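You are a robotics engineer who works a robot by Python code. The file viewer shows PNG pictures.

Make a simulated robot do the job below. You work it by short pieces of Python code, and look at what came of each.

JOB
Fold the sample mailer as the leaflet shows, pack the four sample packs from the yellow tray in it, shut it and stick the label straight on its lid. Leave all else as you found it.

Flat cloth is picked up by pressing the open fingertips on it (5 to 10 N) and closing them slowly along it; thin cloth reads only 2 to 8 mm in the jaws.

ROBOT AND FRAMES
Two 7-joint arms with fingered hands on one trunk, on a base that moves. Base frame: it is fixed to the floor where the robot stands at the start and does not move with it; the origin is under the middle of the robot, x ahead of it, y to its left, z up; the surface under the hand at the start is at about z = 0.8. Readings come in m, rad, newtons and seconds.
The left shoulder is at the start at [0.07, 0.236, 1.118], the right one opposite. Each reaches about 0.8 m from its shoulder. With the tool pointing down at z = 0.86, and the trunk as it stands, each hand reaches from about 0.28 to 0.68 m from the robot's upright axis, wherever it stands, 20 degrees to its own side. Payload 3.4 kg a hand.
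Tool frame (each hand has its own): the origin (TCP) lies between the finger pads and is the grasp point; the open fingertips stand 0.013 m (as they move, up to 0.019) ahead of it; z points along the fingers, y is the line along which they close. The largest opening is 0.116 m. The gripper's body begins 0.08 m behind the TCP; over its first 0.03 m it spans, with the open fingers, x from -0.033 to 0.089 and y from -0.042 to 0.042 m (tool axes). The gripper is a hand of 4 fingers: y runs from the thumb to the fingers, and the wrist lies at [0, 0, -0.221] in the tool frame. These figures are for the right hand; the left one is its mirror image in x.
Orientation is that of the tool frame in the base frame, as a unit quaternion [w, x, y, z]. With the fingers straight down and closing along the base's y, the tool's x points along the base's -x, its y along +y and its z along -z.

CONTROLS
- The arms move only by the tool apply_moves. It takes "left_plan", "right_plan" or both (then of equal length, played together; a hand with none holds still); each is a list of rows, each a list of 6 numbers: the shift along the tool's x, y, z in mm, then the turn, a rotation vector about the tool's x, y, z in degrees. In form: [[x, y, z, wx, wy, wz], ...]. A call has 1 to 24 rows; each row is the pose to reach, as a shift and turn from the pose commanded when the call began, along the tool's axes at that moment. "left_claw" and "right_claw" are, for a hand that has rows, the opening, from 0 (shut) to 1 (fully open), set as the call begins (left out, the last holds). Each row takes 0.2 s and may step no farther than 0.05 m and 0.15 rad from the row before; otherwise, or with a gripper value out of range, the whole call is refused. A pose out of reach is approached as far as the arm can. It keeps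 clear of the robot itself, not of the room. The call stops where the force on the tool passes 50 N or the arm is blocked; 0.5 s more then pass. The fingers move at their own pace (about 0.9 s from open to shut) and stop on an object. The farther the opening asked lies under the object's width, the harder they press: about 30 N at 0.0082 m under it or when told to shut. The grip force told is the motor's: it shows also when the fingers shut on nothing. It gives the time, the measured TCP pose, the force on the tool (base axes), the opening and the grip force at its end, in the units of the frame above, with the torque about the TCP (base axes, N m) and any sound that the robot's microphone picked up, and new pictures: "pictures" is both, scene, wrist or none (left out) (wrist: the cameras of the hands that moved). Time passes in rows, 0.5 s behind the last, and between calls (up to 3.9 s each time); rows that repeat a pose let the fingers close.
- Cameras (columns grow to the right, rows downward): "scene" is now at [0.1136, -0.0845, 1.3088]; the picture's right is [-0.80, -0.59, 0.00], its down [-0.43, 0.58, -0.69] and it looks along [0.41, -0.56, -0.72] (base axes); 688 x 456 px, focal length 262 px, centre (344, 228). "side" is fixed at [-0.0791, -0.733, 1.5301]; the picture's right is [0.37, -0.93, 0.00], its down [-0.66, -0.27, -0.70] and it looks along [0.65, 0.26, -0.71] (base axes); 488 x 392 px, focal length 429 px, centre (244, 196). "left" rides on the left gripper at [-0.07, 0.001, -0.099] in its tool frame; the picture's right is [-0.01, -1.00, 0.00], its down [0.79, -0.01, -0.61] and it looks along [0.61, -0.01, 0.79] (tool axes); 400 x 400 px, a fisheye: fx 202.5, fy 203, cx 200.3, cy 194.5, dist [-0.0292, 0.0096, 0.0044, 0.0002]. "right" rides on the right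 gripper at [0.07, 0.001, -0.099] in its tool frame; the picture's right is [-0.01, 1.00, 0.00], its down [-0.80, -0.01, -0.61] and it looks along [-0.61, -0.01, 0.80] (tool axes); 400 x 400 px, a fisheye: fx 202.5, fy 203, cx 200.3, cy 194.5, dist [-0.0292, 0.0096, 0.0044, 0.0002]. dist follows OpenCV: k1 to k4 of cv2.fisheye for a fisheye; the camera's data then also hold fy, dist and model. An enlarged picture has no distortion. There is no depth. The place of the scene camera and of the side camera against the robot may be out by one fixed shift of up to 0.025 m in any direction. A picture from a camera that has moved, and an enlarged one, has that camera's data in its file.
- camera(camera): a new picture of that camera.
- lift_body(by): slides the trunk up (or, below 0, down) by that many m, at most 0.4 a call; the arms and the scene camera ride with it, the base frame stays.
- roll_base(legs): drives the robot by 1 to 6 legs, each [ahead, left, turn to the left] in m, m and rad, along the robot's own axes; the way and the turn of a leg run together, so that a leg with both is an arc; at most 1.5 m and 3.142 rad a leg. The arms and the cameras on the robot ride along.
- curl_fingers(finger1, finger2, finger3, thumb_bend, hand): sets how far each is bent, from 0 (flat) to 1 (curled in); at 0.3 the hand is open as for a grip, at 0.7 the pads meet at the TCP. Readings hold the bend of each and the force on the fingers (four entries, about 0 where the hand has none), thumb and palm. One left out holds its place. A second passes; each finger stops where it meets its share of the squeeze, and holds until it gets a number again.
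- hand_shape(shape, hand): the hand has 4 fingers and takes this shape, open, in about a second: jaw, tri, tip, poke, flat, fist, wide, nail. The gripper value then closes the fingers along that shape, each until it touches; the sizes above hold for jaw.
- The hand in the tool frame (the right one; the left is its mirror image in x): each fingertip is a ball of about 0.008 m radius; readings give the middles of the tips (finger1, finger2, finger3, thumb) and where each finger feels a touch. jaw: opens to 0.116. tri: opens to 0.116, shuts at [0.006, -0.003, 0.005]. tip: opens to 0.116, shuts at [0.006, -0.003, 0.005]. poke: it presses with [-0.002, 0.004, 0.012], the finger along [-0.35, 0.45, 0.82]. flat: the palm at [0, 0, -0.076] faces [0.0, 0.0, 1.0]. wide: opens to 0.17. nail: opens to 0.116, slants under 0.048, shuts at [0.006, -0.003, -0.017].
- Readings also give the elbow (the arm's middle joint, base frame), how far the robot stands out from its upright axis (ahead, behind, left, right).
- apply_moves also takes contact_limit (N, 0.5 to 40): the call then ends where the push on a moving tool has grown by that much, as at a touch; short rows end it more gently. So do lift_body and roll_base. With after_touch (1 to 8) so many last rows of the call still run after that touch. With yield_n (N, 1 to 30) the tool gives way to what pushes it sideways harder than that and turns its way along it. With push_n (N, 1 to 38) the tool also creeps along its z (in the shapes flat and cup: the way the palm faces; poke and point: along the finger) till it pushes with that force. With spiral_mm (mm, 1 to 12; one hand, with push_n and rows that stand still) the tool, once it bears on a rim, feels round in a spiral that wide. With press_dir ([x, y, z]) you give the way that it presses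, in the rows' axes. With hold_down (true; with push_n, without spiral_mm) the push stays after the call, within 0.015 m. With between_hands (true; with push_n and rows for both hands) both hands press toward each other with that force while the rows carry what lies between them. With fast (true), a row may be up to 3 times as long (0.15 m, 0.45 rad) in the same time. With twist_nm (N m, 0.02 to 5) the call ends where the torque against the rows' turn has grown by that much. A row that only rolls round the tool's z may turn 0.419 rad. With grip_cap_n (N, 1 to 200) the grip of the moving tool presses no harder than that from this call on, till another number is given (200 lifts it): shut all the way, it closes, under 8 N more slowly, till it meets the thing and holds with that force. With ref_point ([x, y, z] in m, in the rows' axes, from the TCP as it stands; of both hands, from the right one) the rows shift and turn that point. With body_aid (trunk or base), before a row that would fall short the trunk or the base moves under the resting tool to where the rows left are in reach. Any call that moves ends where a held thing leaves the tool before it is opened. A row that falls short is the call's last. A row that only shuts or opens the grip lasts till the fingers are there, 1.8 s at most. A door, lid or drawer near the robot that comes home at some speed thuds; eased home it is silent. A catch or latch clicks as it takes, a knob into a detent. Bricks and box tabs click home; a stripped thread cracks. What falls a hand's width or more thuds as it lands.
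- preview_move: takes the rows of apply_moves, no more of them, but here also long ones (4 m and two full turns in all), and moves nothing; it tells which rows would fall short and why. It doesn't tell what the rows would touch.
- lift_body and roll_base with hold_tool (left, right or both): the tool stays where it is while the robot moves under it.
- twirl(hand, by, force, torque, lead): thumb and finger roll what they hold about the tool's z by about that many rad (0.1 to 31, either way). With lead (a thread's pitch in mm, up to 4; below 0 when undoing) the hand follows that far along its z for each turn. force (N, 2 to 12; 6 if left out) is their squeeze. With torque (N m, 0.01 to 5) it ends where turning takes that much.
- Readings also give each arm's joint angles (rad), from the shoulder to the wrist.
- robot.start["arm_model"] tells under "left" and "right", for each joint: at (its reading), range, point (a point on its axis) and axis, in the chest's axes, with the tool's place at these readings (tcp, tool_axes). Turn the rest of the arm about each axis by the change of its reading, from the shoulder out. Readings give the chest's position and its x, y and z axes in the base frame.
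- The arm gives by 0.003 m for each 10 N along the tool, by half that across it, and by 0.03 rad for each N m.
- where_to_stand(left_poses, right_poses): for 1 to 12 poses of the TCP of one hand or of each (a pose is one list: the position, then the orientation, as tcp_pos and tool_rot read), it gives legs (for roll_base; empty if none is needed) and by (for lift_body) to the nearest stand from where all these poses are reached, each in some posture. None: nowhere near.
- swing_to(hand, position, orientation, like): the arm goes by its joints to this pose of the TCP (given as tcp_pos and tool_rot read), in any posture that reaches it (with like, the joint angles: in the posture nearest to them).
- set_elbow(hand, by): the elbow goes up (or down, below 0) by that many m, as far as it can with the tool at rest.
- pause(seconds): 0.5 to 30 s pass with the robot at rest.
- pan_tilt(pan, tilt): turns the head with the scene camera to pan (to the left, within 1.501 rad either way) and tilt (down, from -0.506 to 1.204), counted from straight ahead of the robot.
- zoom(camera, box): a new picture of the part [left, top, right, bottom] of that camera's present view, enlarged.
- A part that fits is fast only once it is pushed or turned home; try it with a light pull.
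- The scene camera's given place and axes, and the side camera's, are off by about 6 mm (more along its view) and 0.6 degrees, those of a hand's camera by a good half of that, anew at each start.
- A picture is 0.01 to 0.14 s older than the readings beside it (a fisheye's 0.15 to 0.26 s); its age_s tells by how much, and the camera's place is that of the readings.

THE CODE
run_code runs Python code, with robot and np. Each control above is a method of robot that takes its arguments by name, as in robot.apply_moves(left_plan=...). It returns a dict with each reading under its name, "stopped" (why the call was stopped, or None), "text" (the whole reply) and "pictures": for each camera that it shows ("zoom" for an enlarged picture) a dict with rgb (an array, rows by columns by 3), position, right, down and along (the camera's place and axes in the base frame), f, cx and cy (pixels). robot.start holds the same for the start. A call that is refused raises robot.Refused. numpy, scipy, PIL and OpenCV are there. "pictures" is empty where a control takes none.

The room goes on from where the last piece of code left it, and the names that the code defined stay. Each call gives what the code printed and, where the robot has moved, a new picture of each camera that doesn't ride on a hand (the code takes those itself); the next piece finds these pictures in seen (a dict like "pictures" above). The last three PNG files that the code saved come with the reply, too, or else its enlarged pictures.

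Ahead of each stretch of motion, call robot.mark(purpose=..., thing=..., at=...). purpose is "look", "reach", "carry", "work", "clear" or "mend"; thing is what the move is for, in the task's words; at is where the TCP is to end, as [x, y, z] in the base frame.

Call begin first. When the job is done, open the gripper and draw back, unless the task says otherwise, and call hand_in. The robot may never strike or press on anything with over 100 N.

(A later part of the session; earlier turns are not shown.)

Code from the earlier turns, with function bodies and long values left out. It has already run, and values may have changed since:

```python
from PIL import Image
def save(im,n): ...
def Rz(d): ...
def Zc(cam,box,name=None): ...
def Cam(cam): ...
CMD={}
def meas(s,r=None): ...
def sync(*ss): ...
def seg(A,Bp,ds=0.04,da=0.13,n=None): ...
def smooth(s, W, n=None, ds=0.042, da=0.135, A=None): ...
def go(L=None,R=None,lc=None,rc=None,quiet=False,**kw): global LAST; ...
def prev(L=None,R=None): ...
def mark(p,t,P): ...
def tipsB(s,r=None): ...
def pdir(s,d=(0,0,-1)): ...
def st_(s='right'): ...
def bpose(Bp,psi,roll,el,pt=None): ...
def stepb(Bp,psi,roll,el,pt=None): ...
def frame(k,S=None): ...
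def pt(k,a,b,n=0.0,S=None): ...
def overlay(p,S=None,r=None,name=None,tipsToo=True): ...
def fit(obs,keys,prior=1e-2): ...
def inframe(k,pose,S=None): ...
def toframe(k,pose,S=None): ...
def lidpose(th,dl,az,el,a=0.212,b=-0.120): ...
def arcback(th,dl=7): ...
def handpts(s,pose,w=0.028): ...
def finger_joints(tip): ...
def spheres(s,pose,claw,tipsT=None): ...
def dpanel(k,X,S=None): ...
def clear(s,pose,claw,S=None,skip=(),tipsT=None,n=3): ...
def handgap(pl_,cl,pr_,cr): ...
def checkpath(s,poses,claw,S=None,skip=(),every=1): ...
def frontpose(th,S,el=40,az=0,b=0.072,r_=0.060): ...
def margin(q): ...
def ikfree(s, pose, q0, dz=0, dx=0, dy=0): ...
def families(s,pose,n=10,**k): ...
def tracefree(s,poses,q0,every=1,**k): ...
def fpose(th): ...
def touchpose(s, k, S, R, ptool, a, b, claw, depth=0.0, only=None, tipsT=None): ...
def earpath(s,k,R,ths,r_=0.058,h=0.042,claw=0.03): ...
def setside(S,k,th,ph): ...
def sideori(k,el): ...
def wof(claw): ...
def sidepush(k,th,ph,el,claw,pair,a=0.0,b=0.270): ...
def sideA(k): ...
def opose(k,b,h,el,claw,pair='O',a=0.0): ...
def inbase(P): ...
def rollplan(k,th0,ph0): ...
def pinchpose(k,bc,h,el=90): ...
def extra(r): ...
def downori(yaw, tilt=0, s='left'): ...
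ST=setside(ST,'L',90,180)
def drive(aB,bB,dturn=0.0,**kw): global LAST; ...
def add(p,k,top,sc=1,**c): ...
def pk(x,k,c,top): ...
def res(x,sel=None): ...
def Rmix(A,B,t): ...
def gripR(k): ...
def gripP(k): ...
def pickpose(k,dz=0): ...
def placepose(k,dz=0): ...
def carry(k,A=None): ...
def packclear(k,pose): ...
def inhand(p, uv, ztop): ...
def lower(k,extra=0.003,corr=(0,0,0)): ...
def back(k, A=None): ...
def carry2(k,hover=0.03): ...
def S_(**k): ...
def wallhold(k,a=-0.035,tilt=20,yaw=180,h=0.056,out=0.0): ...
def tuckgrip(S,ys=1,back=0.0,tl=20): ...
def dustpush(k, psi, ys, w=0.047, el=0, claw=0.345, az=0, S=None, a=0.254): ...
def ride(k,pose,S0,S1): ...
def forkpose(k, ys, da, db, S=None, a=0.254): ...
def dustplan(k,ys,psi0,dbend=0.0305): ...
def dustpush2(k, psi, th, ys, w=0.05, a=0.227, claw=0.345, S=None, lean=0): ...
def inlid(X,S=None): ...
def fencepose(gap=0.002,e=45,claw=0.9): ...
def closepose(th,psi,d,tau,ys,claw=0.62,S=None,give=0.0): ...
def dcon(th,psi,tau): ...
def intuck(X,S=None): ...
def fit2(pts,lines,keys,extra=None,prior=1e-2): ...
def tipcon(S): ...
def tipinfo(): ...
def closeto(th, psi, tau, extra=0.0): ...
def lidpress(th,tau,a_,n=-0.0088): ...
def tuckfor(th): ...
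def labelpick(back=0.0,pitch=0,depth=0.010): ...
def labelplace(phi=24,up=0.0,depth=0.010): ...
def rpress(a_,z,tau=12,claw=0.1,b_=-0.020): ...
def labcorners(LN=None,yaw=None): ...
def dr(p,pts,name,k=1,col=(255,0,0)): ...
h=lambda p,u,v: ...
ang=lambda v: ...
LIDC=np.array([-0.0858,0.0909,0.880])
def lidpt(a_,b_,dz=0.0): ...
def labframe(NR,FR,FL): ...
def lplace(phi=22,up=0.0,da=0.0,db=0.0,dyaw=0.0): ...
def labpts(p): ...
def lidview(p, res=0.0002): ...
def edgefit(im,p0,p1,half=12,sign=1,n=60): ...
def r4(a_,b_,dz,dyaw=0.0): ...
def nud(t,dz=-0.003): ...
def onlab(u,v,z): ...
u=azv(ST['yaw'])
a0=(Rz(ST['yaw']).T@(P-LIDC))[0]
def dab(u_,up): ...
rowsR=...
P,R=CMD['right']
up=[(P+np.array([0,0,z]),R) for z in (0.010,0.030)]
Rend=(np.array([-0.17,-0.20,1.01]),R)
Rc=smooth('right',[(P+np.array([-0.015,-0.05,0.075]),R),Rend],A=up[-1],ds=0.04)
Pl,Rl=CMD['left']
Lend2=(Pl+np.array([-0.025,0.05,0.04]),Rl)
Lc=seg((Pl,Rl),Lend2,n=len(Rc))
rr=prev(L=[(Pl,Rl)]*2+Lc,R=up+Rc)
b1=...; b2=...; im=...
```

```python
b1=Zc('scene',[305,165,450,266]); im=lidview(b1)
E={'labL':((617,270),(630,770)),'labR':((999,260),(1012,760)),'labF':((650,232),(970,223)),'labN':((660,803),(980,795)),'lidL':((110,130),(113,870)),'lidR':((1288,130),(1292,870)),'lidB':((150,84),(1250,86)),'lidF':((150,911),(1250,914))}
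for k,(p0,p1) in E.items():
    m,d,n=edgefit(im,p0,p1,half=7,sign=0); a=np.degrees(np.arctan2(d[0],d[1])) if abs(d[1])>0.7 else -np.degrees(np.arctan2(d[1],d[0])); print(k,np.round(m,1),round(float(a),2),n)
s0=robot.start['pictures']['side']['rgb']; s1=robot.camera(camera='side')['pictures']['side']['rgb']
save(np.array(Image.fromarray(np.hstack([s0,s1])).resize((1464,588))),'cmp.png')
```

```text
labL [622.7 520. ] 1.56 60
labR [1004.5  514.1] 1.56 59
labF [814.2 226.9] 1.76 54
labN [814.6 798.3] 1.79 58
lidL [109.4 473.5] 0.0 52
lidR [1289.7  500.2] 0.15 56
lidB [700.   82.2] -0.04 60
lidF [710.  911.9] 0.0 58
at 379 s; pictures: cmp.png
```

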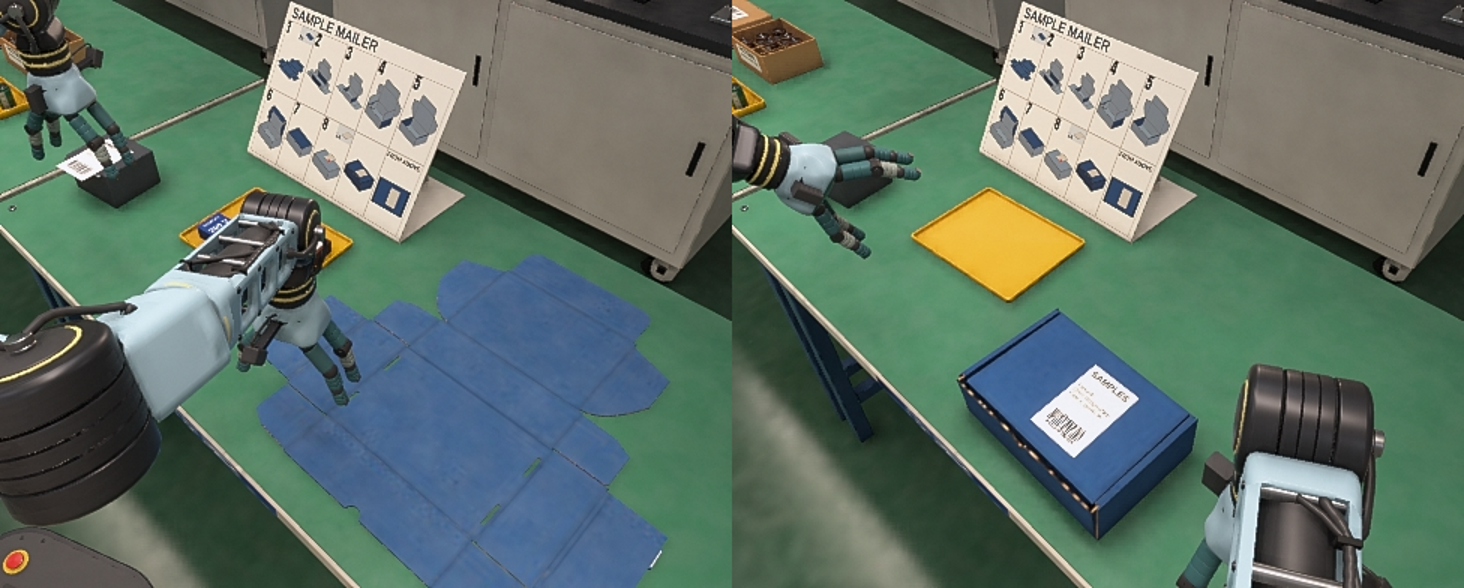

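Request:
hand_in()

```text
Handed in.
```

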